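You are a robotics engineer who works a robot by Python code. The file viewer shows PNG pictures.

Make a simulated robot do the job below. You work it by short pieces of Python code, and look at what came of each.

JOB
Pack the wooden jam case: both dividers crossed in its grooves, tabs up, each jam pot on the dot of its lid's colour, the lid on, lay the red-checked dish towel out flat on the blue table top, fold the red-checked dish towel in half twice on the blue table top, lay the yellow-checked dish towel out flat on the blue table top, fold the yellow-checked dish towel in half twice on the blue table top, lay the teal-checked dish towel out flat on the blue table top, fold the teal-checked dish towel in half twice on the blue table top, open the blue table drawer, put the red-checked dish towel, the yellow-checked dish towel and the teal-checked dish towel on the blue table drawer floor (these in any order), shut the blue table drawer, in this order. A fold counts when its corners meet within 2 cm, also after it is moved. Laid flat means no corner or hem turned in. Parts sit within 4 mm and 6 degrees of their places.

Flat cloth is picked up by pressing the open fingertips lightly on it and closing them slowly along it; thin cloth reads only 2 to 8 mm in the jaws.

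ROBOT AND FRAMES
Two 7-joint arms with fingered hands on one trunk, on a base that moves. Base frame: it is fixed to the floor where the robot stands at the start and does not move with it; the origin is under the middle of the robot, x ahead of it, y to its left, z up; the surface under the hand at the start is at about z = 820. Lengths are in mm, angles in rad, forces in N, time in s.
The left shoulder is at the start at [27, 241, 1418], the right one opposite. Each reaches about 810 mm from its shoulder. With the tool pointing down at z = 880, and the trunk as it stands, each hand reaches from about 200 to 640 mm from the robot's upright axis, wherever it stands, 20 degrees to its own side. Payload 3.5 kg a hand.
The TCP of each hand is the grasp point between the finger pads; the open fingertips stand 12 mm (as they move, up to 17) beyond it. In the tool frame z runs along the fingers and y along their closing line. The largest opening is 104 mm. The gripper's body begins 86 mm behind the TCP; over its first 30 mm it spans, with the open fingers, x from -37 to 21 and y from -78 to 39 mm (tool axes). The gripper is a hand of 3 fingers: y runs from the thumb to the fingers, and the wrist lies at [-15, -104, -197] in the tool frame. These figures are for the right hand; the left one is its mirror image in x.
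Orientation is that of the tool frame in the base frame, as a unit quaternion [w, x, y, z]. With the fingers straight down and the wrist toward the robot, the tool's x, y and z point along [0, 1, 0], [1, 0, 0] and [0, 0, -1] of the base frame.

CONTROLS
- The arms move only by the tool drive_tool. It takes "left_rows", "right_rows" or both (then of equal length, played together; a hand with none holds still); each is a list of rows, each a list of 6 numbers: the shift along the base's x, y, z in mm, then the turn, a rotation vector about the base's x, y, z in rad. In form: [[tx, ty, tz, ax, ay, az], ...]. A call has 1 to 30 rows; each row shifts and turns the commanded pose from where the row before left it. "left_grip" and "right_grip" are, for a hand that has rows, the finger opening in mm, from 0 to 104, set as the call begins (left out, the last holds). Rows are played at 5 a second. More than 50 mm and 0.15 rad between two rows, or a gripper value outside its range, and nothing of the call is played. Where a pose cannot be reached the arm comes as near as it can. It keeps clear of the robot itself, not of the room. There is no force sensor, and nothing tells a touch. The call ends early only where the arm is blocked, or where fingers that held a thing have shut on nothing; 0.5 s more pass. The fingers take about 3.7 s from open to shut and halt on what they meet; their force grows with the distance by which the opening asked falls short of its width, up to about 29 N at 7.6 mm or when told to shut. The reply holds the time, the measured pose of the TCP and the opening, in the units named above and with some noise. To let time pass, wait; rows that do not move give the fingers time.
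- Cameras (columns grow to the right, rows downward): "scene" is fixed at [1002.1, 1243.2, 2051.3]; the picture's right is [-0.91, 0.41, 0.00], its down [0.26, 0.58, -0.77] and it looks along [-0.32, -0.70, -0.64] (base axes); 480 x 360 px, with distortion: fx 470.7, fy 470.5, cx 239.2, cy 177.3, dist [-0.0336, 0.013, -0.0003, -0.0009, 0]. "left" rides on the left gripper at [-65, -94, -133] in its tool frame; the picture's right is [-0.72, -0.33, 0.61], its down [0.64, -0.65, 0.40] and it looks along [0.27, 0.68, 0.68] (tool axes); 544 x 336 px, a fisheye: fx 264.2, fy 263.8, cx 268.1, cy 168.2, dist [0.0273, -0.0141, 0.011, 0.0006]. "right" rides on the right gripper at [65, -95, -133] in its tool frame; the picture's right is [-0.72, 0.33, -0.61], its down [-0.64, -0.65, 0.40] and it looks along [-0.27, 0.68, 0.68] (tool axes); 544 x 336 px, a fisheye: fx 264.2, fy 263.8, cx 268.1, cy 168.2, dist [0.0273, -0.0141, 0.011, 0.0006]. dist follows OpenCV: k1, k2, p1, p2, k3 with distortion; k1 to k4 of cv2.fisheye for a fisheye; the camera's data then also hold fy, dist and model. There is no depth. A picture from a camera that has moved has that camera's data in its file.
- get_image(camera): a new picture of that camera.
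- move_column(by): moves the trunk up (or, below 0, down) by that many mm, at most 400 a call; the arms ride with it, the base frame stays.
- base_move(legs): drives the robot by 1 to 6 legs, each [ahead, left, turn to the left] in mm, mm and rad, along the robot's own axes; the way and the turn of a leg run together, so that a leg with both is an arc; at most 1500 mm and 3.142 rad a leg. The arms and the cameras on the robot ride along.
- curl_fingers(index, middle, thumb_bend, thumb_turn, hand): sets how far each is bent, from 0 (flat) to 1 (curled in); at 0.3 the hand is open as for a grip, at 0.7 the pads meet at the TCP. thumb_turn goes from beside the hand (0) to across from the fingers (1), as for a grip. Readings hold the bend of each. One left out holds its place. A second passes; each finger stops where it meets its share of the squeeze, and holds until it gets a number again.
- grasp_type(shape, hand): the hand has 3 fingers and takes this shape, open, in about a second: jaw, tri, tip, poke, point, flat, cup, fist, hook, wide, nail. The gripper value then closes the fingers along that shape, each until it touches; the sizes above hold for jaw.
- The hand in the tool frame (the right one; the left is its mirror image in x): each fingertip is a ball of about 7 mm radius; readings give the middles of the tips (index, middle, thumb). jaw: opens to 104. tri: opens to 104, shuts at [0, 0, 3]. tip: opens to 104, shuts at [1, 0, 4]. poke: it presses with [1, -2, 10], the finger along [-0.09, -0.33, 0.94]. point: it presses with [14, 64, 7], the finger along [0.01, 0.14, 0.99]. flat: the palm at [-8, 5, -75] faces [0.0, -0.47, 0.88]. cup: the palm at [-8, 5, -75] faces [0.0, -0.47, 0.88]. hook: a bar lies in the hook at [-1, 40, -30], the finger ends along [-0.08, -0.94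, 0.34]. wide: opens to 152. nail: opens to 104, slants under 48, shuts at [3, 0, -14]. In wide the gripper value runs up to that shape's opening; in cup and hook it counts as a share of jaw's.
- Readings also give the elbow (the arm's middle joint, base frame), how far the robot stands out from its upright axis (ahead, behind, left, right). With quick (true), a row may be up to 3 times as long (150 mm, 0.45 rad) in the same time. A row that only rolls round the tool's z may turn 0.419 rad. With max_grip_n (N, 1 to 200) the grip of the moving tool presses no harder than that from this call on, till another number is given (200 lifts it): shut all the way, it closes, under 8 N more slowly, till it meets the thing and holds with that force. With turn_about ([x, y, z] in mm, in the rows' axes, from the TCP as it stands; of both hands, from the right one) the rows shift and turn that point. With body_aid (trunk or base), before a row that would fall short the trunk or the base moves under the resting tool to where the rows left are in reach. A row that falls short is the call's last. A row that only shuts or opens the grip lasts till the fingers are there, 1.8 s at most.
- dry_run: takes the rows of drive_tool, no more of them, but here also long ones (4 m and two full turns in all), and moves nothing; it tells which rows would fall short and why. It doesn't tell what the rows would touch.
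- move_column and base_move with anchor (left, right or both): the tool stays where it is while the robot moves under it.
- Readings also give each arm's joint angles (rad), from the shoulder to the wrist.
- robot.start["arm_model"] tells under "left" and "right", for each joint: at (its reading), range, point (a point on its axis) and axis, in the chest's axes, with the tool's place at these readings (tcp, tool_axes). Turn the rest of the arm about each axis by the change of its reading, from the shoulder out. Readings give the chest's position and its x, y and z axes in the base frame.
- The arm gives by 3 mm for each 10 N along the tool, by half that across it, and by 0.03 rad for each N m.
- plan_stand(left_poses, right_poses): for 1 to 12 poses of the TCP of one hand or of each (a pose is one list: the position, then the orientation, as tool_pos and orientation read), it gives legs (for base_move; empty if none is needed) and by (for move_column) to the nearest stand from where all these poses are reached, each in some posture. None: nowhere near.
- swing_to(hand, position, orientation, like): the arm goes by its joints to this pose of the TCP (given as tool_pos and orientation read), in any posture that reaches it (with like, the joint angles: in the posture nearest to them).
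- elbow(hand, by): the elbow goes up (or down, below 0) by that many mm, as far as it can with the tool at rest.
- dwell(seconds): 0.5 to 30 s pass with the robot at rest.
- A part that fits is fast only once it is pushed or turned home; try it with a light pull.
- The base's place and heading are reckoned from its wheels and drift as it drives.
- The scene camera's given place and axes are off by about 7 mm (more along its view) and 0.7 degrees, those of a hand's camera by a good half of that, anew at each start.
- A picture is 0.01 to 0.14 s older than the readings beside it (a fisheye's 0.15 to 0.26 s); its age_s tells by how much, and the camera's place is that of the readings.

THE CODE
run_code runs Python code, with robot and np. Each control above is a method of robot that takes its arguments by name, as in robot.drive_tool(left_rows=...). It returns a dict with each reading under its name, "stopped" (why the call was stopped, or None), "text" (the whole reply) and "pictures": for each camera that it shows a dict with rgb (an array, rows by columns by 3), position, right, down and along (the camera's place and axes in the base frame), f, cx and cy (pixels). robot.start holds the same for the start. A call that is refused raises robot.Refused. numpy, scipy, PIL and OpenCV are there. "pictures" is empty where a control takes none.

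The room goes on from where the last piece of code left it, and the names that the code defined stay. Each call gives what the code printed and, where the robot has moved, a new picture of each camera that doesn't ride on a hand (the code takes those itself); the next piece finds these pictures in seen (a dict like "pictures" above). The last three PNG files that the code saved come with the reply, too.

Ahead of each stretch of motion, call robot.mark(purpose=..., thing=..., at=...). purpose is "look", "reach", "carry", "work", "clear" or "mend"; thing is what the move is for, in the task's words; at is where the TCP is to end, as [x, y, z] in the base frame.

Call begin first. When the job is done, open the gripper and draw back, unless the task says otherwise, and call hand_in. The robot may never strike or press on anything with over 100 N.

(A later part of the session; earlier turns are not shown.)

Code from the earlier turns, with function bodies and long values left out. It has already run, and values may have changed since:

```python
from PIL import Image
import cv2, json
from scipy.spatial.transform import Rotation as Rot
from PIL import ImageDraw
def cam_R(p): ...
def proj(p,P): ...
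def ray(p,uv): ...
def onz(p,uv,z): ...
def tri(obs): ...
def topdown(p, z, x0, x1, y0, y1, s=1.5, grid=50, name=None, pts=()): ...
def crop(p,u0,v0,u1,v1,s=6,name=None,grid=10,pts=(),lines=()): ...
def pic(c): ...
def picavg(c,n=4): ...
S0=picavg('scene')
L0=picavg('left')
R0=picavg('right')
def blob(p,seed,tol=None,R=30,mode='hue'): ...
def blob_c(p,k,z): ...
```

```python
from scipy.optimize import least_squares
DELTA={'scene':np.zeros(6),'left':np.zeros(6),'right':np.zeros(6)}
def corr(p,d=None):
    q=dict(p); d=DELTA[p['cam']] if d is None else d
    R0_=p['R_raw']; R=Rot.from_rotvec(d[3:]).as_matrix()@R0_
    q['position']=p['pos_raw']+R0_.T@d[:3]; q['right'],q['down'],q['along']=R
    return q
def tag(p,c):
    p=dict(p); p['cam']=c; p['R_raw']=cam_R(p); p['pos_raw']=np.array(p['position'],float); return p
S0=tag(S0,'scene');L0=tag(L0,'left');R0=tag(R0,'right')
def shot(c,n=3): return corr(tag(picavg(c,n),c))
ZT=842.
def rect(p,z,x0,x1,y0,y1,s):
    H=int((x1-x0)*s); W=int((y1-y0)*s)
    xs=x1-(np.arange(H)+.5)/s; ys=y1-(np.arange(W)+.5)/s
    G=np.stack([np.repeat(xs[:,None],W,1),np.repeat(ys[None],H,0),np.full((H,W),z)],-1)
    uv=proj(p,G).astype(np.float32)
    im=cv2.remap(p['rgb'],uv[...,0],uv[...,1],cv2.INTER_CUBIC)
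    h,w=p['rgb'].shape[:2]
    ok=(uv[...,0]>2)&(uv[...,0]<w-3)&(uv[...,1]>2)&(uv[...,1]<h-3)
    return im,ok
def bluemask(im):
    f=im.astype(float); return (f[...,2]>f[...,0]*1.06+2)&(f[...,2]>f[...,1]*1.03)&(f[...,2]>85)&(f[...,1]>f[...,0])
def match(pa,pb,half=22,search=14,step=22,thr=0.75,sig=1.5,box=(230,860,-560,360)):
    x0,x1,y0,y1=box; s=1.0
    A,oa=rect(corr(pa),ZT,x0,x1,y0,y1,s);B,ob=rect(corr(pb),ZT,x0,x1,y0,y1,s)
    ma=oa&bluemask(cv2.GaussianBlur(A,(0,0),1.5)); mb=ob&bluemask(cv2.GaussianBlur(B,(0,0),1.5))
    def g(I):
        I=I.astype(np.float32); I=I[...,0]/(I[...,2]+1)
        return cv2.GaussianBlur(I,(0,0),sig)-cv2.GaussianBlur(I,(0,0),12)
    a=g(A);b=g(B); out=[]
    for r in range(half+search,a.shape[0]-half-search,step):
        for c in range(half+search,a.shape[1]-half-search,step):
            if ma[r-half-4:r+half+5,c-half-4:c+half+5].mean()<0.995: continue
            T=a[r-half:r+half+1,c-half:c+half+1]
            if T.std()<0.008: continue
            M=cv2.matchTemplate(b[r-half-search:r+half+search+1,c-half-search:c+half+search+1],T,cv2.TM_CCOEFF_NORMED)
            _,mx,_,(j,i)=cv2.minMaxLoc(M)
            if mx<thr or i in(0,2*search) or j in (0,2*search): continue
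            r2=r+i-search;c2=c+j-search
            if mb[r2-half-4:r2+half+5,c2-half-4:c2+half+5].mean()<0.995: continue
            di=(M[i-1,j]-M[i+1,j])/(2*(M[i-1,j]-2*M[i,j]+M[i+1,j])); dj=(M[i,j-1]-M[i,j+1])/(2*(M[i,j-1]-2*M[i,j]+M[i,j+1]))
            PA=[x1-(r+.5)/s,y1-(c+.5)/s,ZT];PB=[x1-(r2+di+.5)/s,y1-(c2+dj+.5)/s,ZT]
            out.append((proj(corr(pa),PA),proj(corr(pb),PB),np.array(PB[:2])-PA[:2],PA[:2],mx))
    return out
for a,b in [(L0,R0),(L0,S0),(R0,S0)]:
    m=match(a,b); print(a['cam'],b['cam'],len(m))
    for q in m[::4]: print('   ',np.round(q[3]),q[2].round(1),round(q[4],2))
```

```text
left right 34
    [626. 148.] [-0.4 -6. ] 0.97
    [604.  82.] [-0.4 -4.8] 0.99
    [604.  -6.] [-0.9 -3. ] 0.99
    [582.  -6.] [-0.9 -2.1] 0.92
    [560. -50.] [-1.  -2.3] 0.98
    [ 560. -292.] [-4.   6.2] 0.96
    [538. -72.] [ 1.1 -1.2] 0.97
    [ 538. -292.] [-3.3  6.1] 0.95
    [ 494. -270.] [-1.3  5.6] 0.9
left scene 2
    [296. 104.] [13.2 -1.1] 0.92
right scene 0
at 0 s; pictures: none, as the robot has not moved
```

```python
VIEWS={'S0':S0,'L0':L0,'R0':R0}
PLANE=[]   # (viewA,uvA,viewB,uvB)
PTS={}     # name -> list (view,uv)
def addmatch(a,b,**k):
    m=match(VIEWS[a],VIEWS[b],**k)
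    for q in m: PLANE.append((a,q[0],b,q[1]))
    return len(m)
print(addmatch('L0','R0'))
print(addmatch('L0','S0',search=22,sig=3,half=28,thr=0.7),addmatch('R0','S0',search=22,sig=3,half=28,thr=0.7))
for n,a,b in [('green',(465.9,163.8),(72.9,160.1)),('red',(495.2,195.5),(33.15,198.6)),('purple',(499.1,131.6),(119.5,205.0))]:
    PTS['dot_'+n]=[('L0',a),('R0',b)]
PTS['dot_purple'].append(('S0',(224.4,168.8)))
PTS['dot_yellow']=[('R0',(84.3,247.7)),('S0',(240.6,164.6))]
PTS['cFL']=[('L0',(425.3,153.3)),('R0',(73.8,97)),('S0',(226,183.5))]
PTS['cFR']=[('L0',(499.3,83.7)),('R0',(177.5,197.5)),('S0',(208.6,155.5))]
PTS['cNR']=[('R0',(99.8,305.8)),('S0',(244.8,145.8))]
PTS['cNL']=[('L0',(493.3,231.8)),('S0',(265.2,172.7))]
PTS['lidFR']=[('L0',(396,146.8)),('S0',(214.8,194.8))]
PTS['lidFL']=[('L0',(319.5,187.5)),('S0',(222,225.3))]
PTS['lidNL']=[('L0',(347.7,286)),('S0',(275.7,218))]
PTS['lidNR']=[('L0',(444.7,246.7)),('S0',(265.3,188))]
def rays_of(p,uvs):
    return np.array([cam_R(p)@ray(p,uv) for uv in uvs])
def BA(verbose=True):
    global ZT
    cams=['scene','left','right']
    # precompute camera-frame rays
    cr=lambda v,uv: VIEWS[v]['R_raw']@ray(corr(VIEWS[v],np.zeros(6)),uv)
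    vn=list(VIEWS); idx={v:i for i,v in enumerate(vn)}
    ia=np.array([idx[q[0]] for q in PLANE]); ib=np.array([idx[q[2]] for q in PLANE])
    ra=np.array([cr(q[0],q[1]) for q in PLANE]); rb=np.array([cr(q[2],q[3]) for q in PLANE])
    fs=np.array([VIEWS[v]['f'] for v in vn])
    pp={n:(np.array([idx[v] for v,uv in o]),np.array([cr(v,uv) for v,uv in o])) for n,o in PTS.items() if len(o)>1}
    nv=len(vn)
    def poses(x):
        Rs=[];Os=[]
        for i,v in enumerate(vn):
            p=VIEWS[v]; d=x[6*cams.index(p['cam']):][:6]
            e=x[19+6*i:25+6*i] if p['cam']!='scene' else np.zeros(6)
            Rs.append(Rot.from_rotvec(d[3:]+e[3:]).as_matrix()@p['R_raw']); Os.append(p['pos_raw']+p['R_raw'].T@d[:3]+e[:3])
        return np.array(Rs),np.array(Os)
    def res(x,ret=False):
        Rs,Os=poses(x); z=x[18]
        va=np.einsum('nji,nj->ni',Rs[ia],ra); Pa=Os[ia]+va*((z-Os[ia,2])/va[:,2])[:,None]
        vb=np.einsum('nji,nj->ni',Rs[ib],rb); Pb=Os[ib]+vb*((z-Os[ib,2])/vb[:,2])[:,None]
        sg=np.hypot(np.linalg.norm(Pa-Os[ia],axis=1)/fs[ia],np.linalg.norm(Pb-Os[ib],axis=1)/fs[ib])*0.4
        r=[((Pa-Pb)[:,:2]/sg[:,None]).ravel()]; X={}
        for n,(ii,rr) in pp.items():
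            v=np.einsum('nji,nj->ni',Rs[ii],rr); M=np.eye(3)[None]-v[:,:,None]*v[:,None,:]
            w=fs[ii]/np.linalg.norm(Os[ii]-[400,-100,860],axis=1)
            P=np.linalg.solve((M*w[:,None,None]**2).sum(0),np.einsum('nij,nj->i',M*w[:,None,None]**2,Os[ii]))
            e=np.einsum('nij,nj->ni',M,P-Os[ii])/np.linalg.norm(P-Os[ii],axis=1)[:,None]*fs[ii][:,None]
            r.append(e.ravel()/0.4); X[n]=(P.round(1),np.linalg.norm(e,axis=1).round(1))
        if ret: return X,r[0]
        r=np.concatenate(r); r=np.sign(r)*np.sqrt(2*4*(np.sqrt(1+r*r/4)-1))
        pri=np.concatenate([x[:3]/[5,5,9],x[3:6]/0.009,x[6:9]/3,x[9:12]/0.005,x[12:15]/3,x[15:18]/0.005,(x[19:].reshape(-1,6)/[.5,.5,.5,.001,.001,.001]).ravel()])
        return np.concatenate([r,pri])
    x0=np.concatenate([DELTA[c] for c in cams]+[[ZT],np.zeros(6*nv)])
    s=least_squares(res,x0,x_scale=np.concatenate([[1,1,1,.002,.002,.002]*3,[1],[1,1,1,.002,.002,.002]*nv]))
    C=np.linalg.inv(s.jac.T@s.jac); sd=np.sqrt(np.diag(C))
    for i,c in enumerate(cams):
        DELTA[c]=s.x[6*i:6*i+6]
        if verbose: print(c,DELTA[c][:3].round(1),np.degrees(DELTA[c][3:]).round(2),'sd',sd[6*i:6*i+3].round(1),np.degrees(sd[6*i+3:6*i+6]).round(2))
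    ZT=s.x[18]; X,r0=res(s.x,True)
    if verbose:
        print('ZT',round(ZT,1),sd[18].round(1),'plane rms',np.sqrt(np.mean(r0**2)).round(2),len(PLANE))
        for n in X: print(n,*X[n])
    return X
X=BA()
r=corr(R0)
for n,uv,z in [('long L bottom',(167.5,312),ZT+4),('long L top',(178,314.5),ZT+46),('short L bottom',(193.5,287.5),ZT+4),('short R top',(285,332),ZT+46),('tab L',(248,307.5),ZT+66),('tab R',(266,318),ZT+66)]:
    print(n,onz(r,uv,z).round(1))
```

```text
34
26 2
scene [0.4 1.6 2.9] [ 0.39 -0.42  0.07] sd [4.2 3.9 8.4] [0.11 0.14 0.17]
left [-1.8  0.2  4.4] [ 0.36 -0.08 -0.36] sd [2.3 2.2 2.2] [0.18 0.18 0.14]
right [ 2.5  2.9 -3.3] [0.04 0.01 0.43] sd [2.3 2.4 2.2] [0.21 0.2  0.14]
ZT 824.5 3.2 plane rms 1.16 62
dot_green [432.4 -55.5 832.8] [0.1 0. ]
dot_red [357.5 -53.7 832.9] [0.1 0.1]
dot_purple [ 429.7 -144.2  833.1] [0.1 0.2 0.5]
dot_yellow [ 355.9 -142.6  832.2] [0.1 0.2]
cFL [477.5  -5.3 880.4] [0.2 0.2 0.5]
cFR [ 472.6 -197.6  877.7] [0.4 0.4 0.3]
cNR [ 310.3 -193.6  880.7] [0.2 0.5]
cNL [313.9  -1.8 880.2] [0.1 0.1]
lidFR [534.6  18.7 862. ] [0.1 0.3]
lidFL [573.4 177.4 865.2] [0. 0.]
lidNL [385.7 223.2 865.7] [0.1 0.2]
lidNR [346.2  64.5 865.4] [0.1 0.2]
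long L bottom [ 350.9 -275.2  828.5]
long L top [ 350.5 -275.1  870.5]
short L bottom [ 399.7 -290.8  828.5]
short R top [ 398.4 -433.7  870.5]
tab L [ 398.9 -345.9  890.5]
tab R [ 398.3 -377.8  890.5]
at 0 s; pictures: none, as the robot has not moved
```

```python
RD=np.array([[0,1,0],[1,0,0],[0,0,-1.]]).T
def Rz(a): return Rot.from_euler('z',a,degrees=True).as_matrix()
def Ry(a): return Rot.from_euler('y',a,degrees=True).as_matrix()
def Rx(a): return Rot.from_euler('x',a,degrees=True).as_matrix()
def ori(yaw=0,pitch=0,roll=0):
    # pitch>0: fingers point forward (along hand heading); roll>0: about heading axis
    return Rz(yaw)@Ry(-pitch)@Rx(roll)@RD
def q2R(q): return Rot.from_quat([q[1],q[2],q[3],q[0]]).as_matrix()
def R2q(R):
    q=Rot.from_matrix(R).as_quat(); return [float(q[3]),float(q[0]),float(q[1]),float(q[2])]
LAST=robot.get_image(camera='scene')
print(LAST.keys())
def upd(r):
    global LAST
    if 'left_tool_pos' in r: LAST=r
    return r
if 'left_tool_pos' not in LAST: LAST=robot.start
def pose(h): return np.array(LAST[h+'_tool_pos'],float),q2R(LAST[h+'_orientation'])
CMD={h:pose(h) for h in ['left','right']}
def sync(h=None):
    for k in ([h] if h else ['left','right']): CMD[k]=pose(k)
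def dense(start,wps,blend=25):
    P=[np.array(start[0],float)];Rs=[start[1]]
    for w in wps:
        P.append(np.array(w[0],float)); Rs.append(w[1] if (len(w)>1 and w[1] is not None) else Rs[-1])
    return P,Rs
def sample(P,Rs,ts,blend,L):
    # L: seg costs ; piecewise linear with quadratic blends
    from scipy.spatial.transform import Slerp
    cum=np.r_[0,np.cumsum(L)]
    sl=Slerp(cum,Rot.from_matrix(np.array(Rs)))
    P=np.array(P); out=[]
    lin=lambda s: np.array([np.interp(s,cum,P[:,k]) for k in range(3)])
    for s in ts*cum[-1]:
        s=min(max(s,0),cum[-1]); p=lin(s)
        for i in range(1,len(P)-1):
            b=min(blend/45.,L[i-1]/2,L[i]/2)
            if b>0 and abs(s-cum[i])<b:
                t=(s-cum[i]+b)/(2*b); p=(1-t)**2*lin(cum[i]-b)+2*t*(1-t)*P[i]+t*t*lin(cum[i]+b)
        out.append((p,sl(s).as_matrix()))
    return out
def segcost(P,Rs,v,w=0.13):
    return np.array([max(np.linalg.norm(P[i+1]-P[i])/v,np.linalg.norm(Rot.from_matrix(Rs[i+1]@Rs[i].T).as_rotvec())/w,1e-3) for i in range(len(P)-1)])
def ease(n,cost):
    k=np.arange(n)+.5; wv=np.minimum(1,np.minimum(k+.4,n-k+.2)/2.0); return np.cumsum(wv)/wv.sum(), wv.sum()
def plan(left=None,right=None,v=40,blend=30,w=0.13,n=None):
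    D={h:dense(CMD[h],wp) for h,wp in (('left',left),('right',right)) if wp is not None}
    C={h:segcost(*D[h],v,w) for h in D}
    if len(D)==2 and len(C['left'])==len(C['right']):
        c=np.maximum(C['left'],C['right']); C={'left':c,'right':c}
    tot=max(c.sum() for c in C.values())
    if n is None:
        n=1
        while ease(n,tot)[1]<tot: n+=1
    ts=ease(n,tot)[0]; rows={};end={}
    for h in D:
        ps=[CMD[h]]+sample(*D[h],ts,blend,C[h])
        rows[h]=[[float(x) for x in np.r_[b[0]-a[0],Rot.from_matrix(b[1]@a[1].T).as_rotvec()]] for a,b in zip(ps[:-1],ps[1:])]
        end[h]=ps[-1]
    return rows,end
def ypr(R):
    e=Rot.from_matrix(R@RD.T).as_euler('ZYX',degrees=True); return np.array([e[0],-e[1],e[2]]).round(1)
def rep(hs=('left','right')):
    for h in hs:
        p,R=pose(h); print(h,p,ypr(R),'w',LAST[h+'_gripper_width'],'err',(p-CMD[h][0]).round(1),np.degrees(Rot.from_matrix(R@CMD[h][1].T).as_rotvec()).round(1),'q',np.round(LAST[h+'_joint angles'],2).tolist(),'elb',LAST[h+'_elbow'])
def go(left=None,right=None,lg=None,rg=None,v=40,blend=30,w=0.13,n=None,quiet=False,**kw):
    rows,end=plan(left,right,v,blend,w,n)
    N=len(next(iter(rows.values())))
    for i in range(0,N,30):
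        a={h+'_rows':rows[h][i:i+30] for h in rows}
        if lg is not None and i==0: a['left_grip']=lg
        if rg is not None and i==0: a['right_grip']=rg
        r=upd(robot.drive_tool(**a,**kw))
        if r['stopped']: break
    for h in end: CMD[h]=end[h]
    if not quiet or r['stopped']: print('t',r['t'],'rows',N,'stopped',r['stopped']); rep(list(rows))
    if r['stopped']:
        print(r['text'][:600])
        for h in end: sync(h)
    return r
def grip(lg=None,rg=None,n=1,**kw):
    a={}
    if lg is not None: a['left_rows']=[[0]*6]*n; a['left_grip']=lg
    if rg is not None: a['right_rows']=[[0]*6]*n; a['right_grip']=rg
    r=upd(robot.drive_tool(**a,**kw)); print('t',r['t'],'stopped',r['stopped'],[(h,r[h+'_gripper_width'],r[h+'_tool_pos']) for h in ('left','right') if h+'_rows' in a]); return r
def dry(left=None,right=None,**k):
    rows,end=plan(left,right,**k)
    a={h+'_rows':rows[h][:30] for h in rows}
    r=robot.dry_run(**a); print(len(next(iter(rows.values()))),r['text']); return r
def mark(p,t,at): robot.mark(purpose=p,thing=t,at=[float(x) for x in at])
dry(right=[([350,-320,975],ori()),([350,-320,882],ori())])
mark('reach','long divider',[350,-320,975])
r=go(right=[([350,-320,975],ori())],rg=44)
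R1=shot('right'); VIEWS['R1']=R1
Image.fromarray(R1['rgb']).resize((1632,1008),Image.BICUBIC).save('a.png')
```

```text
dict_keys(['stopped', 'text', 'taken', 'pictures'])
7 every row is in reach
right fingertips at the last pose, as now bent (base frame): [[408.0, -314.0, 879.0], [409.0, -331.0, 878.0], [291.0, -320.0, 880.0]]
t 1.5 rows 5 stopped None
right [ 349.6 -320.2  975.1] [0.2 0.  0.2] w 42.2 err [-0.4 -0.2  0.1] [0.2 0.  0.2] q [-0.3, 0.66, -0.09, 2.09, 0.33, -1.03, 0.44] elb [-20.0, -424.0, 1182.0]
at 2 s; pictures: scene, a.png
```

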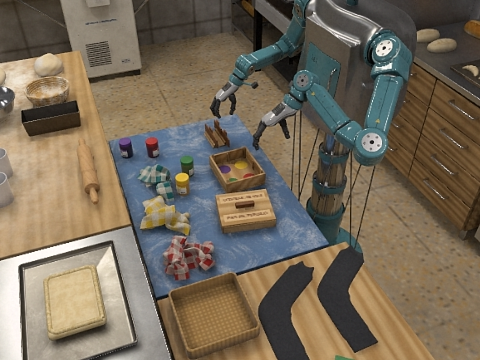

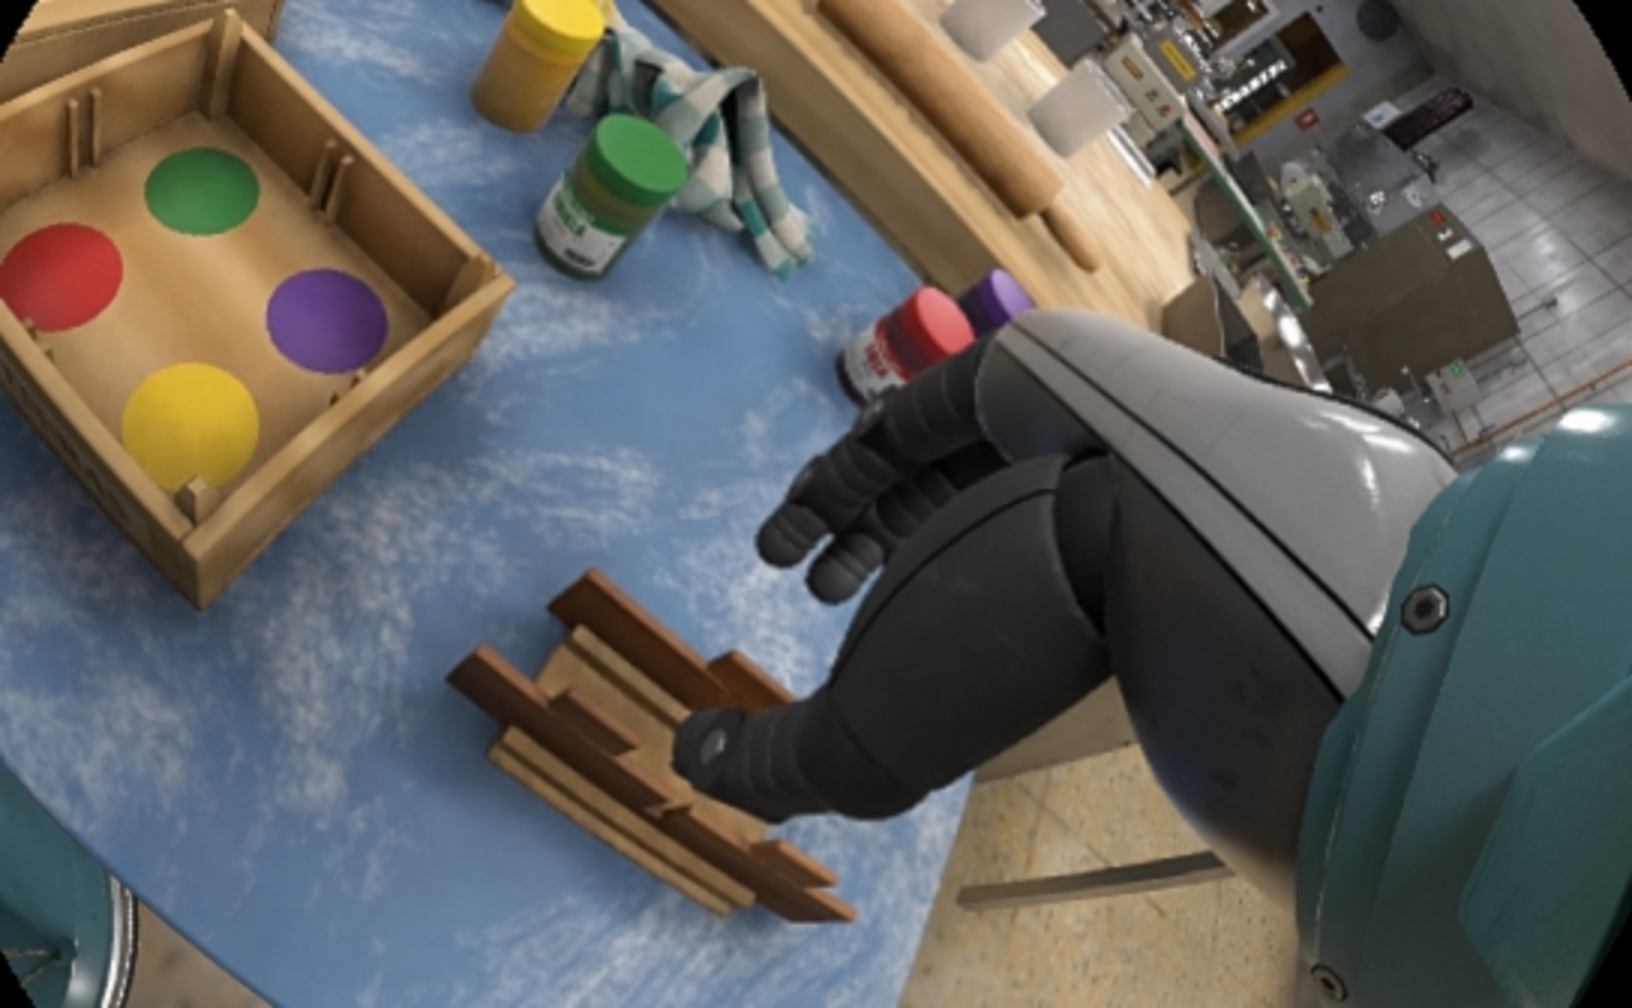

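```python
print(LAST['right_fingertips'])
crop(R1,140,180,295,315,8,'a.png')
crop(R1,0,0,180,210,6,'b.png')
print(addmatch('R0','R1'),addmatch('L0','R1'),addmatch('R1','S0',search=22,sig=3,half=28,thr=0.7))
for n,s_ in [('green',(67,63)),('purple',(109,107))]:
    k=blob(R1,s_,R=25); c=blob_c(R1,k,832.5); print(n,c); PTS['dot_'+n].append(('R1',tuple(c[0])))
```

```text
[[6.6, 26.9, 3.2], [-11.3, 30.1, 4.6], [0.2, -27.4, 3.2]]
35 18 5
green (array([67.10555221, 62.77361073]), array([430.3, -58. ]), np.float64(23.8), np.float64(0.54))
purple (array([108.7171728 , 105.90310027]), array([ 427.7, -146.5]), np.float64(24.2), np.float64(0.45))
at 2 s; pictures: a.png, b.png
```

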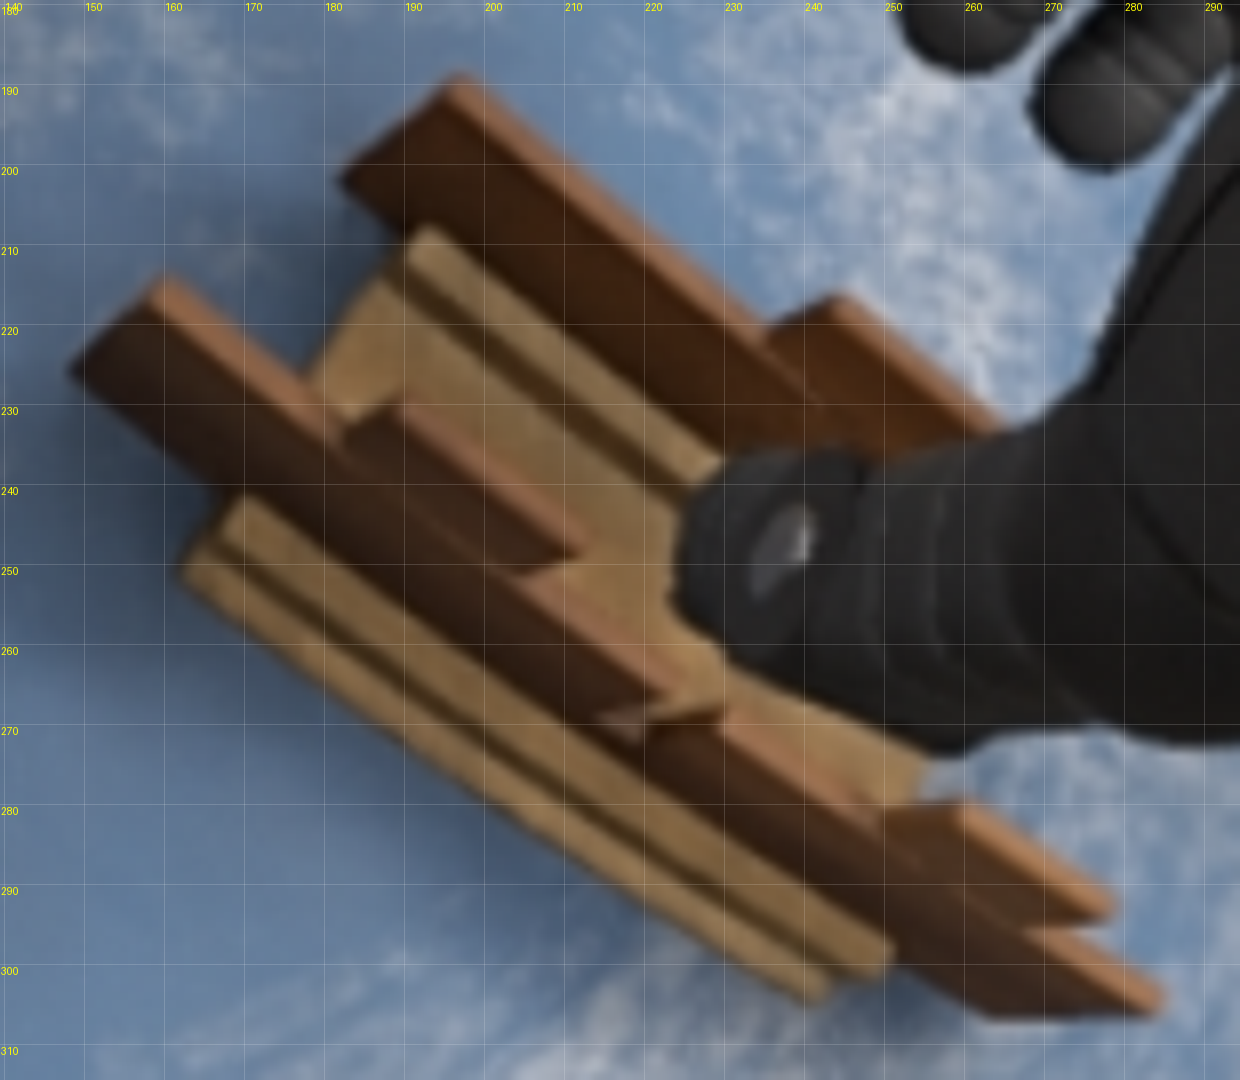

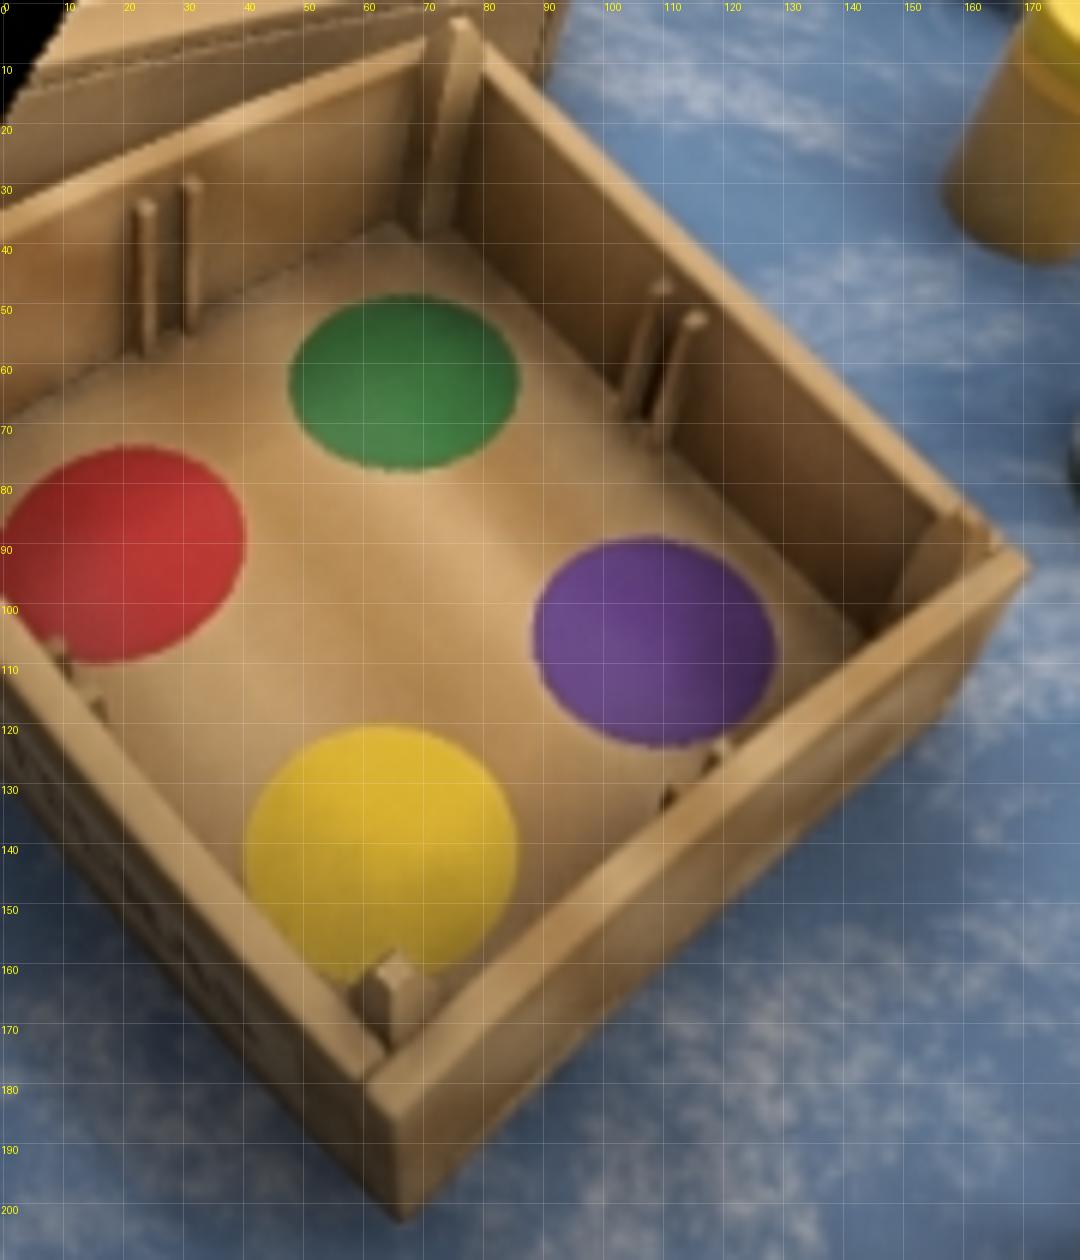

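```python
PTS['cFR'].append(('R1',(171.5,94)))
PTS['cNR'].append(('R1',(65.8,186)))
PTS['ribFl']=[('L0',(467.3,124.7)),('R0',(113.5,150)),('R1',(109.8,47.3))]
PTS['ribFr']=[('L0',(471.8,120.7)),('R0',(119.5,156.2)),('R1',(115.3,52.7))]
PTS['ribRf']=[('L0',(529.8,115)),('R0',(135.6,238)),('R1',(119.7,124))]
PTS['ribRn']=[('L0',(534.6,119.2)),('R0',(129.6,245.5))]
PTS['ribLn']=[('L0',(465.2,189.7)),('R0',(26.5,144.5)),('R1',(23.8,34))]
PTS['ribLf']=[('R0',(33.6,138.6)),('R1',(31.3,30.2))]
PTS['ribNl']=[('L0',(530.3,186)),('R0',(32,234.5)),('R1',(9,106.8))]
PTS['ribNr']=[('R0',(39,241.8)),('R1',(15.5,114.8))]
PTS['longLbot']=[('R0',(167.3,313)),('R1',(147.8,225.8))]
PTS['longLtop']=[('R0',(177.5,315.3)),('R1',(157.8,216.5))]
PTS['shortLbot']=[('R0',(193.3,288.5)),('R1',(181.3,202))]
PTS['shorttabL']=[('R0',(247.3,308.3)),('R1',(242.6,218.3))]
X=BA()
def tips(h,r=None):
    r=r or LAST; p=np.array(r[h+'_tool_pos']); R=q2R(r[h+'_orientation'])
    return np.array([p+R@np.array(t) for t in r[h+'_fingertips']])
def circ(p,C,rad,n=24):
    v=np.array(C)-p['position']; v/=np.linalg.norm(v); a=np.cross(v,[0,0,1.]); a/=np.linalg.norm(a); b=np.cross(v,a)
    return [np.array(C)+rad*(np.cos(t)*a+np.sin(t)*b) for t in np.linspace(0,2*np.pi,n)]
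r=corr(R1)
crop(r,210,150,310,280,8,'a.png',pts=tips('right'),lines=[circ(r,t,7) for t in tips('right')])
```

```text
scene [ 1.8  2.8 -5.6] [ 0.39 -0.33 -0.08] sd [4.1 3.8 7.2] [0.11 0.13 0.16]
left [-1.9  0.4  4.9] [ 0.28 -0.24 -0.34] sd [2.2 2.1 2.1] [0.16 0.15 0.13]
right [ 3.5  4.  -3.1] [ 0.13 -0.14  0.49] sd [2.2 2.3 2.2] [0.14 0.14 0.12]
ZT 820.8 2.7 plane rms 0.91 120
dot_green [433.  -57.6 829. ] [0.1 0.1 0.1]
dot_red [357.6 -55.7 829.7] [0.1 0.1]
dot_purple [ 430.3 -147.1  829.3] [0.1 0.1 0.5 0.1]
dot_yellow [ 355.8 -145.3  828.6] [0.  0.1]
cFL [478.5  -7.  877.4] [0.2 0.2 0.5]
cFR [ 473.4 -200.7  875.2] [0.3 0.4 0.3 0.1]
cNR [ 309.7 -196.9  876. ] [0.4 0.6 0.3]
cNL [314.   -3.3 876.9] [0.1 0.1]
lidFR [536.1  17.  859. ] [0.1 0.3]
lidFL [575.2 176.6 862. ] [0. 0.]
lidNL [386.5 223.1 862.4] [0.1 0.2]
lidNR [346.5  63.5 862.1] [0.1 0.2]
ribFl [466.5 -97.7 870.3] [0.1 0.1 0.2]
ribFr [ 465.9 -109.1  870.3] [0.1 0.1 0.1]
ribRf [ 397.3 -188.1  870.7] [0.  0.3 0.3]
ribRn [ 386.2 -187.7  870.3] [0.2 0.2]
ribLn [391.  -14.4 870. ] [0.2 0.1 0.1]
ribLf [402.3 -14.5 870. ] [0.2 0.2]
ribNl [323.  -94.1 870.2] [0.3 0.3 0.2]
ribNr [ 322.8 -105.6  869.6] [0.4 0.4]
longLbot [ 348.9 -279.5  825.6] [0. 0.]
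longLtop [ 348.9 -279.3  866.7] [0. 0.]
shortLbot [ 397.7 -294.7  827.7] [0. 0.]
shorttabL [ 397.7 -351.   885.9] [0.3 0.3]
at 2 s; pictures: a.png
```

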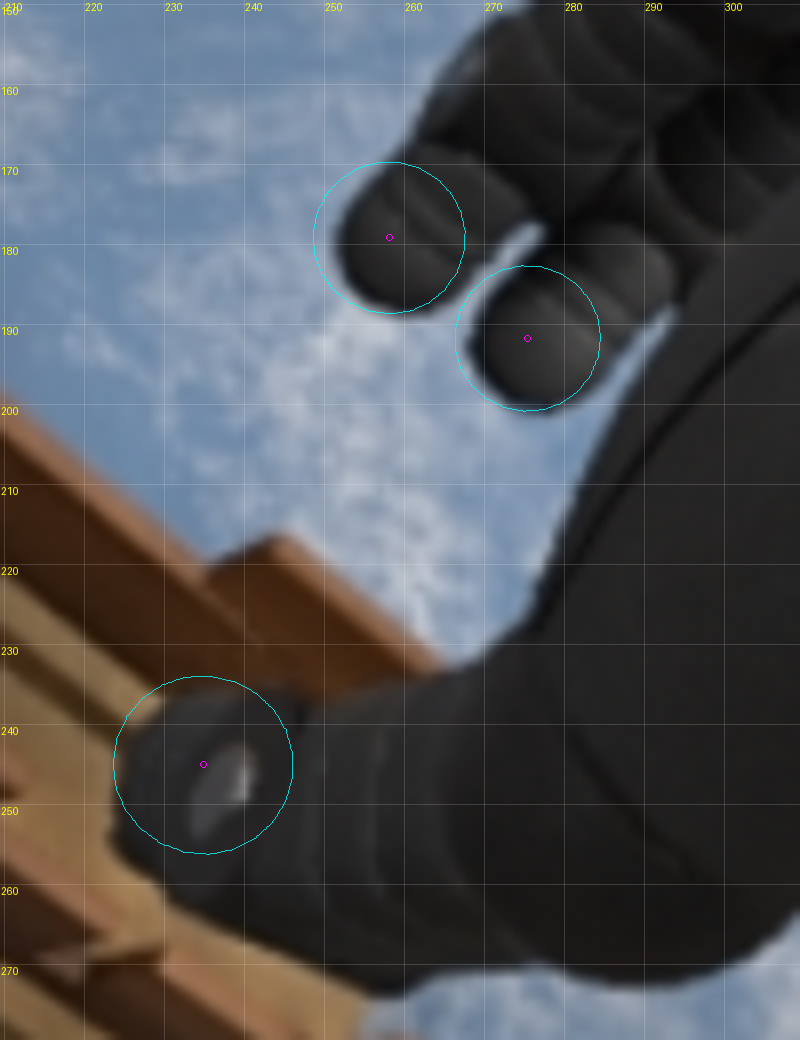

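```python
r=corr(R1); zt=867.
for n,uv,z in [('long L near',(157.8,216.5),zt),('long L far',(160.4,213),zt),('long R near',(284,306.8),zt),('long R far',(285.6,303.3),zt),
  ('tab1 base L near',(181.3,235.3),zt),('tab1 base R near',(203.5,252.3),zt),('slot L near',(223.6,266.6),zt),('slot R near',(229,270.7),zt),('tab2 base L',(248.6,283.5),zt),('tab2 base R',(267.3,295.7),zt),
  ('tab1 top L near',(188,231.3),886),('tab1 top L far',(190,228.7),886),('tab1 top R near',(211.3,249.3),886),('tab2 top L near',(259,281.7),886),('tab2 top R near',(277.5,295),886),
  ('long L bot',(147.8,225.8),826.5),('long R bot',(263,307),826.5),
  ('short L near',(194.7,191.3),zt),('short L far',(197.2,188),zt),('short tab base L',(234.5,222.5),zt),('short L bot',(181.3,202),826.5),('short tab top L',(242.6,218.3),886),('short tab top L far',(244.8,215.6),886)]:
    print(n,onz(r,uv,z).round(1))
r=corr(R0)
for n,uv,z in [('short R top near',(284,333.6),zt),('short R top far',(285.6,330.8),zt),('short tab R near',(265.5,319.6),886),('short tab L near',(247.3,308.3),886)]:
    print(n,onz(r,uv,z).round(1))
topdown(corr(R0),870,300,490,-210,0,5,grid=10,name='a.png')
topdown(corr(R1),867,320,420,-470,-260,6,grid=10,name='b.png')
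```

```text
long L near [ 348.3 -279.6  867. ]
long L far [ 352.9 -279.7  867. ]
long R near [ 344.6 -455.4  867. ]
long R far [ 349.5 -455.9  867. ]
tab1 base L near [ 347.8 -309.   867. ]
tab1 base R near [ 347.1 -337.4  867. ]
slot L near [ 346.9 -363.9  867. ]
slot R near [ 346.4 -371.4  867. ]
tab2 base L [ 346.4 -399.   867. ]
tab2 base R [ 345.9 -427.5  867. ]
tab1 top L near [ 347.6 -308.6  886. ]
tab1 top L far [ 350.9 -308.9  886. ]
tab1 top R near [ 346.9 -336.8  886. ]
tab2 top L near [ 347.  -398.7  886. ]
tab2 top R near [ 345.4 -426.6  886. ]
long L bot [ 348.1 -279.7  826.5]
long R bot [ 344.7 -455.2  826.5]
short L near [ 397.2 -295.4  867. ]
short L far [ 402.4 -295.6  867. ]
short tab base L [ 397.8 -352.   867. ]
short L bot [ 397.8 -295.2  826.5]
short tab top L [ 396.8 -350.9  886. ]
short tab top L far [ 401.2 -351.7  886. ]
short R top near [ 396.1 -439.   867. ]
short R top far [ 401.2 -440.2  867. ]
short tab R near [ 397.1 -384.1  886. ]
short tab L near [ 398.6 -350.9  886. ]
at 2 s; pictures: a.png, b.png
```

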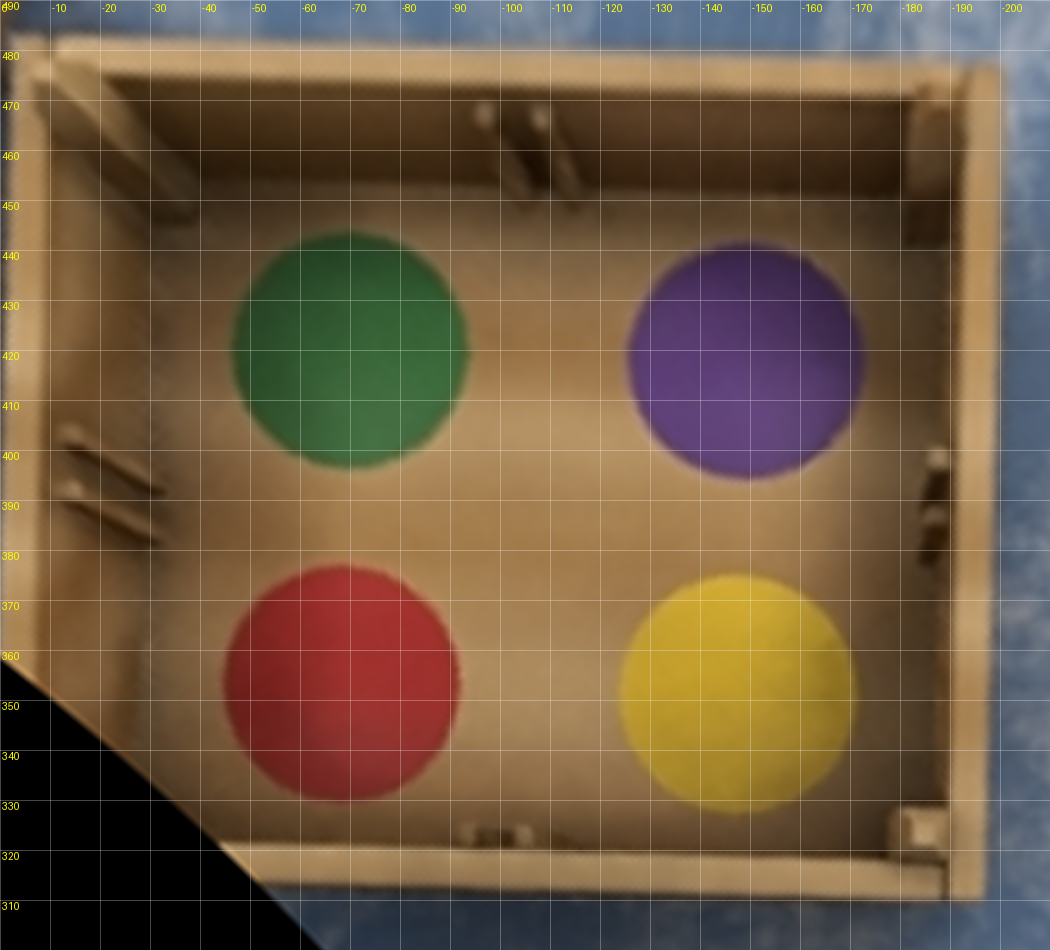

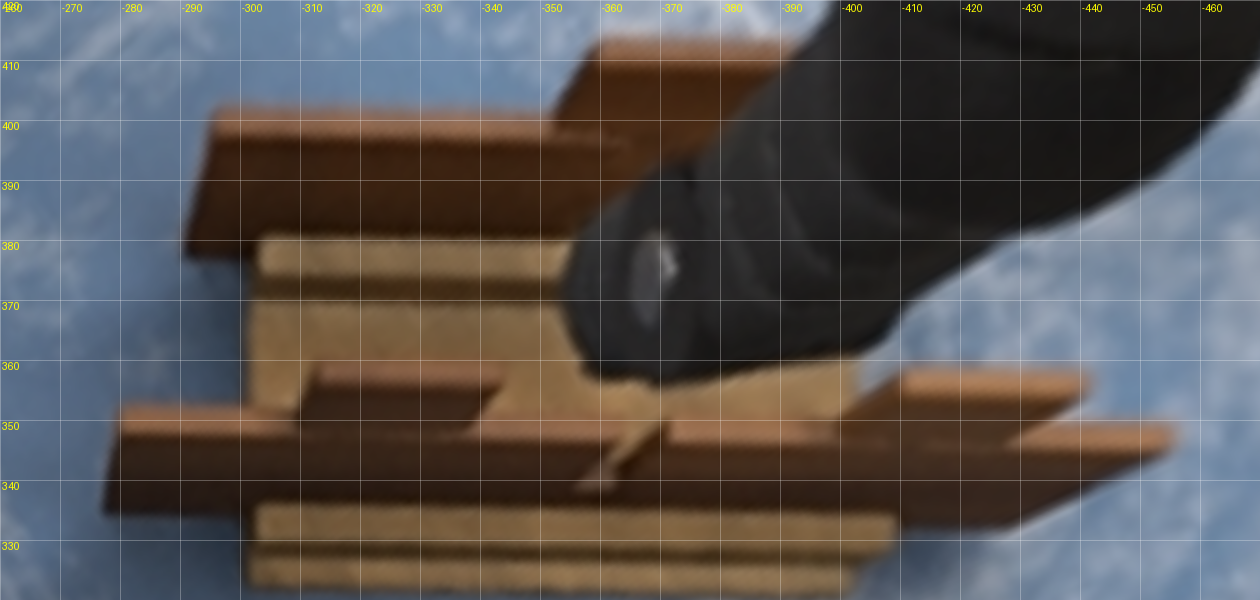

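```python
mark('reach','long divider',[349.6,-320.6,878.5])
r=go(right=[([349.6,-320.6,878.5],ori(-1.1))],rg=30,v=30)
R2=shot('right'); VIEWS['R2']=R2
crop(R2,130,120,330,300,6,'a.png',pts=tips('right'))
print(LAST['right_fingertips'])
```

```text
t 2.9 rows 5 stopped None
right [ 350.2 -320.8  878.2] [-0.9 -0.2 -0. ] w 29.8 err [ 0.6 -0.2 -0.3] [0.  0.2 0.2] q [-0.25, 0.54, -0.19, 1.75, 0.22, -0.75, 0.4] elb [-16.0, -390.0, 1158.0]
[[5.7, 22.3, 4.1], [-11.1, 22.1, 4.1], [-0.1, -21.8, 3.1]]
at 3 s; pictures: scene, a.png
```

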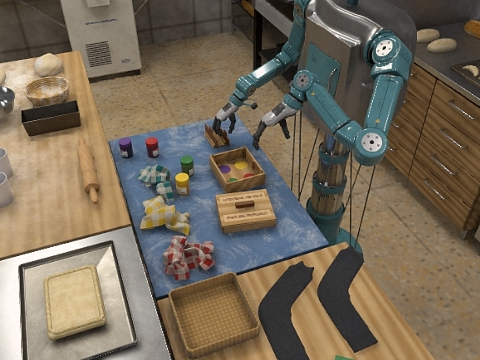

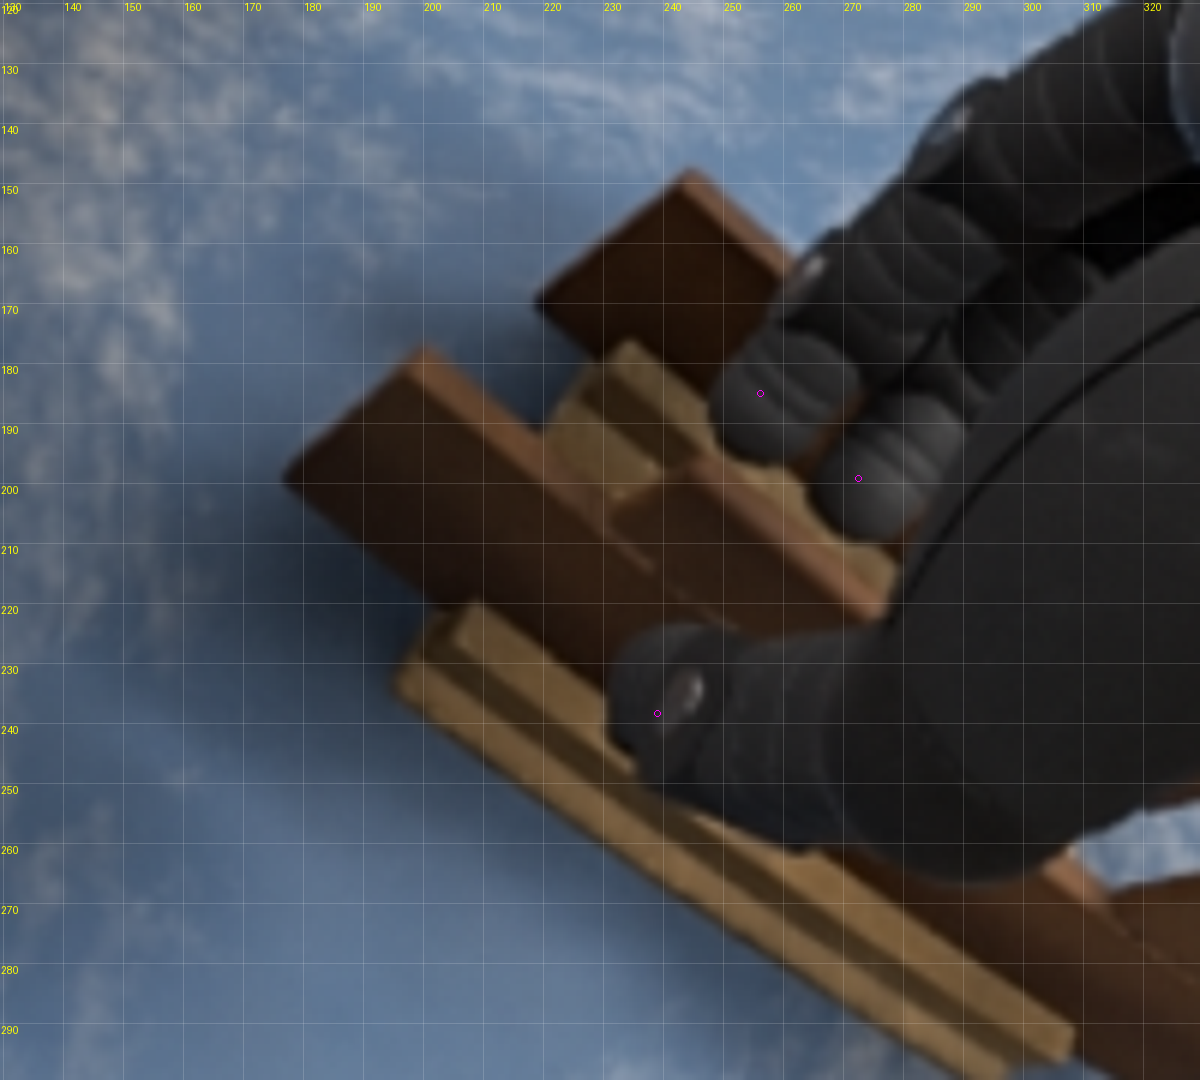

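```python
print(addmatch('R1','R2'),addmatch('R0','R2'))
PTS['longLbot'].append(('R2',(176.3,199.3))); PTS['longLtop'].append(('R2',(196.7,181)))
PTS['shortLbot'].append(('R2',(218.3,169.8))); PTS['shortLtop']=[('R1',(194.7,191.3)),('R2',(242.3,150.3))]
PTS['tab1L']=[('R1',(188,231.3)),('R2',(244.3,198.3))]
X=BA()
r=grip(rg=0,n=1)
print(LAST['right_fingertips'])
R3=shot('right')
Image.fromarray(R3['rgb']).resize((1632,1008),Image.BICUBIC).save('a.png')
```

```text
51 34
scene [  2.1   4.8 -17.2] [ 0.4  -0.27 -0.08] sd [4.1 3.7 6.3] [0.11 0.13 0.15]
left [-2.1  0.5  4.8] [ 0.26 -0.2  -0.31] sd [2.2 2.1 2.1] [0.15 0.14 0.12]
right [ 4.6  5.6 -2.5] [ 0.09 -0.17  0.49] sd [2.2 2.3 2.2] [0.12 0.12 0.11]
ZT 817.5 2.5 plane rms 0.84 205
dot_green [434.5 -58.5 825.7] [0.1 0.1 0.1]
dot_red [358.5 -56.5 826.3] [0.1 0. ]
dot_purple [ 431.8 -148.7  826. ] [0.1 0.1 0.5 0.1]
dot_yellow [ 356.7 -146.9  825.1] [0.  0.1]
cFL [480.3  -7.4 874.5] [0.2 0.2 0.5]
cFR [ 475.1 -202.7  872.3] [0.4 0.5 0.4 0.1]
cNR [ 310.2 -198.9  873.2] [0.4 0.6 0.3]
cNL [314.4  -3.8 873.8] [0.1 0.2]
lidFR [538.3  16.8 856. ] [0.1 0.3]
lidFL [577.6 177.7 859.1] [0. 0.]
lidNL [387.5 224.5 859.3] [0.1 0.2]
lidNR [347.2  63.5 859. ] [0.1 0.2]
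ribFl [468.2 -98.8 867.3] [0.1 0.1 0.2]
ribFr [ 467.6 -110.3  867.4] [0.1 0.1 0.1]
ribRf [ 398.5 -190.   867.8] [0.  0.3 0.3]
ribRn [ 387.3 -189.6  867.2] [0.2 0.2]
ribLn [392.1 -15.  866.9] [0.2 0.1 0.2]
ribLf [403.5 -15.  867. ] [0.2 0.2]
ribNl [323.5 -95.3 867.2] [0.3 0.3 0.3]
ribNr [ 323.3 -106.9  866.7] [0.4 0.4]
longLbot [ 349.7 -282.   822.8] [0. 0. 0.]
longLtop [ 349.7 -281.9  863.5] [0.  0.1 0.1]
shortLbot [ 398.9 -297.4  824.5] [0.  0.1 0.1]
shorttabL [ 398.8 -353.9  883.4] [0.3 0.3]
shortLtop [ 398.5 -297.5  864.9] [0.1 0.1]
tab1L [ 348.7 -310.7  884.2] [0.2 0.2]
t 5.0 stopped None [('right', 0.0, [349.8, -320.8, 878.4])]
[[5.9, 6.0, 4.0], [-11.1, 6.6, 3.4], [0.0, -7.0, 2.7]]
at 5 s; pictures: scene, a.png
```

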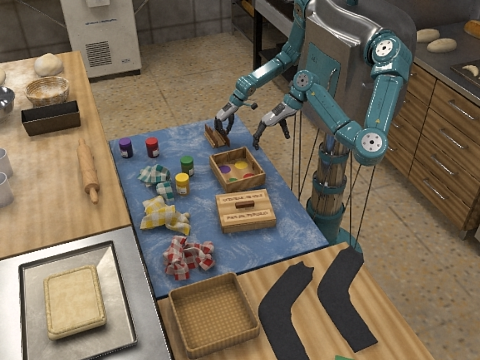

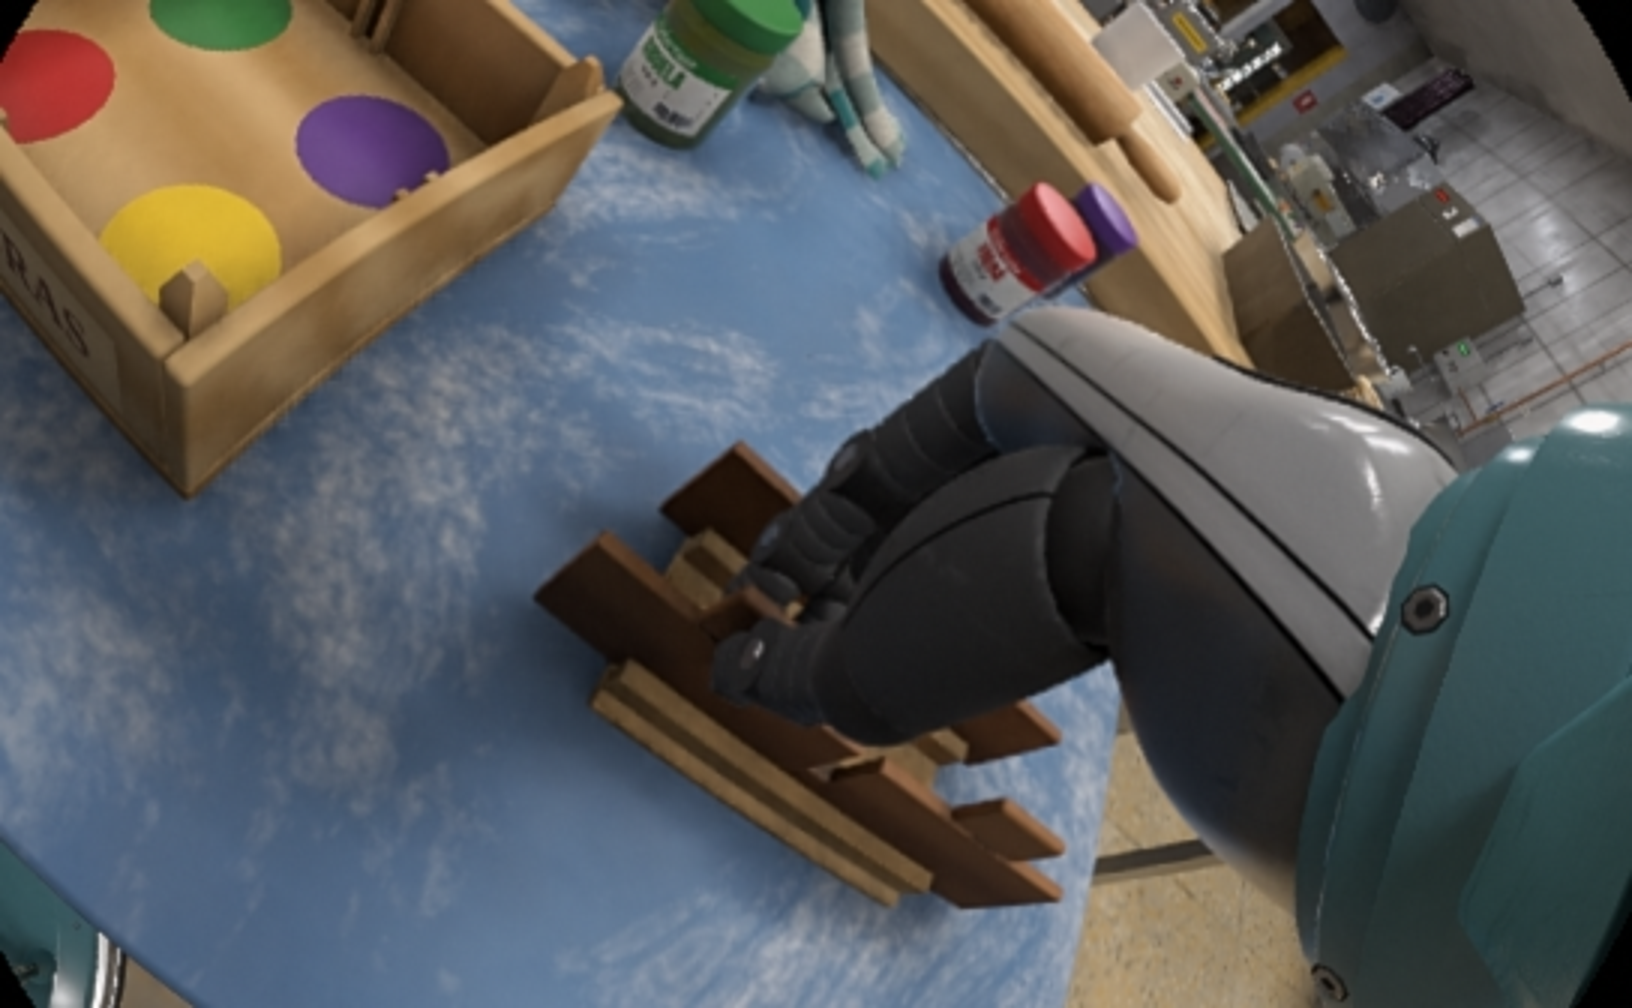

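```python
mark('carry','long divider',[395,-54,938])
r=go(right=[([349.6,-320.6,925],None),([355,-300,962],None),([393,-75,962],ori(-1.45)),([395,-54,938],ori(-1.45))],v=35,blend=20)
R4=shot('right'); L1=shot('left'); VIEWS['R4']=R4
Image.fromarray(R4['rgb']).resize((1632,1008),Image.BICUBIC).save('a.png')
crop(L1,415,75,544,245,7,'b.png')
```

```text
t 7.7 rows 12 stopped None
right [394.8 -53.6 938.1] [-1.5 -0.   0. ] w 0.0 err [-0.2  0.4  0.1] [ 0.  0. -0.] q [0.18, 0.15, -0.79, 1.71, -0.27, -1.28, 0.88] elb [94.0, -265.0, 1123.0]
at 8 s; pictures: scene, a.png, b.png
```

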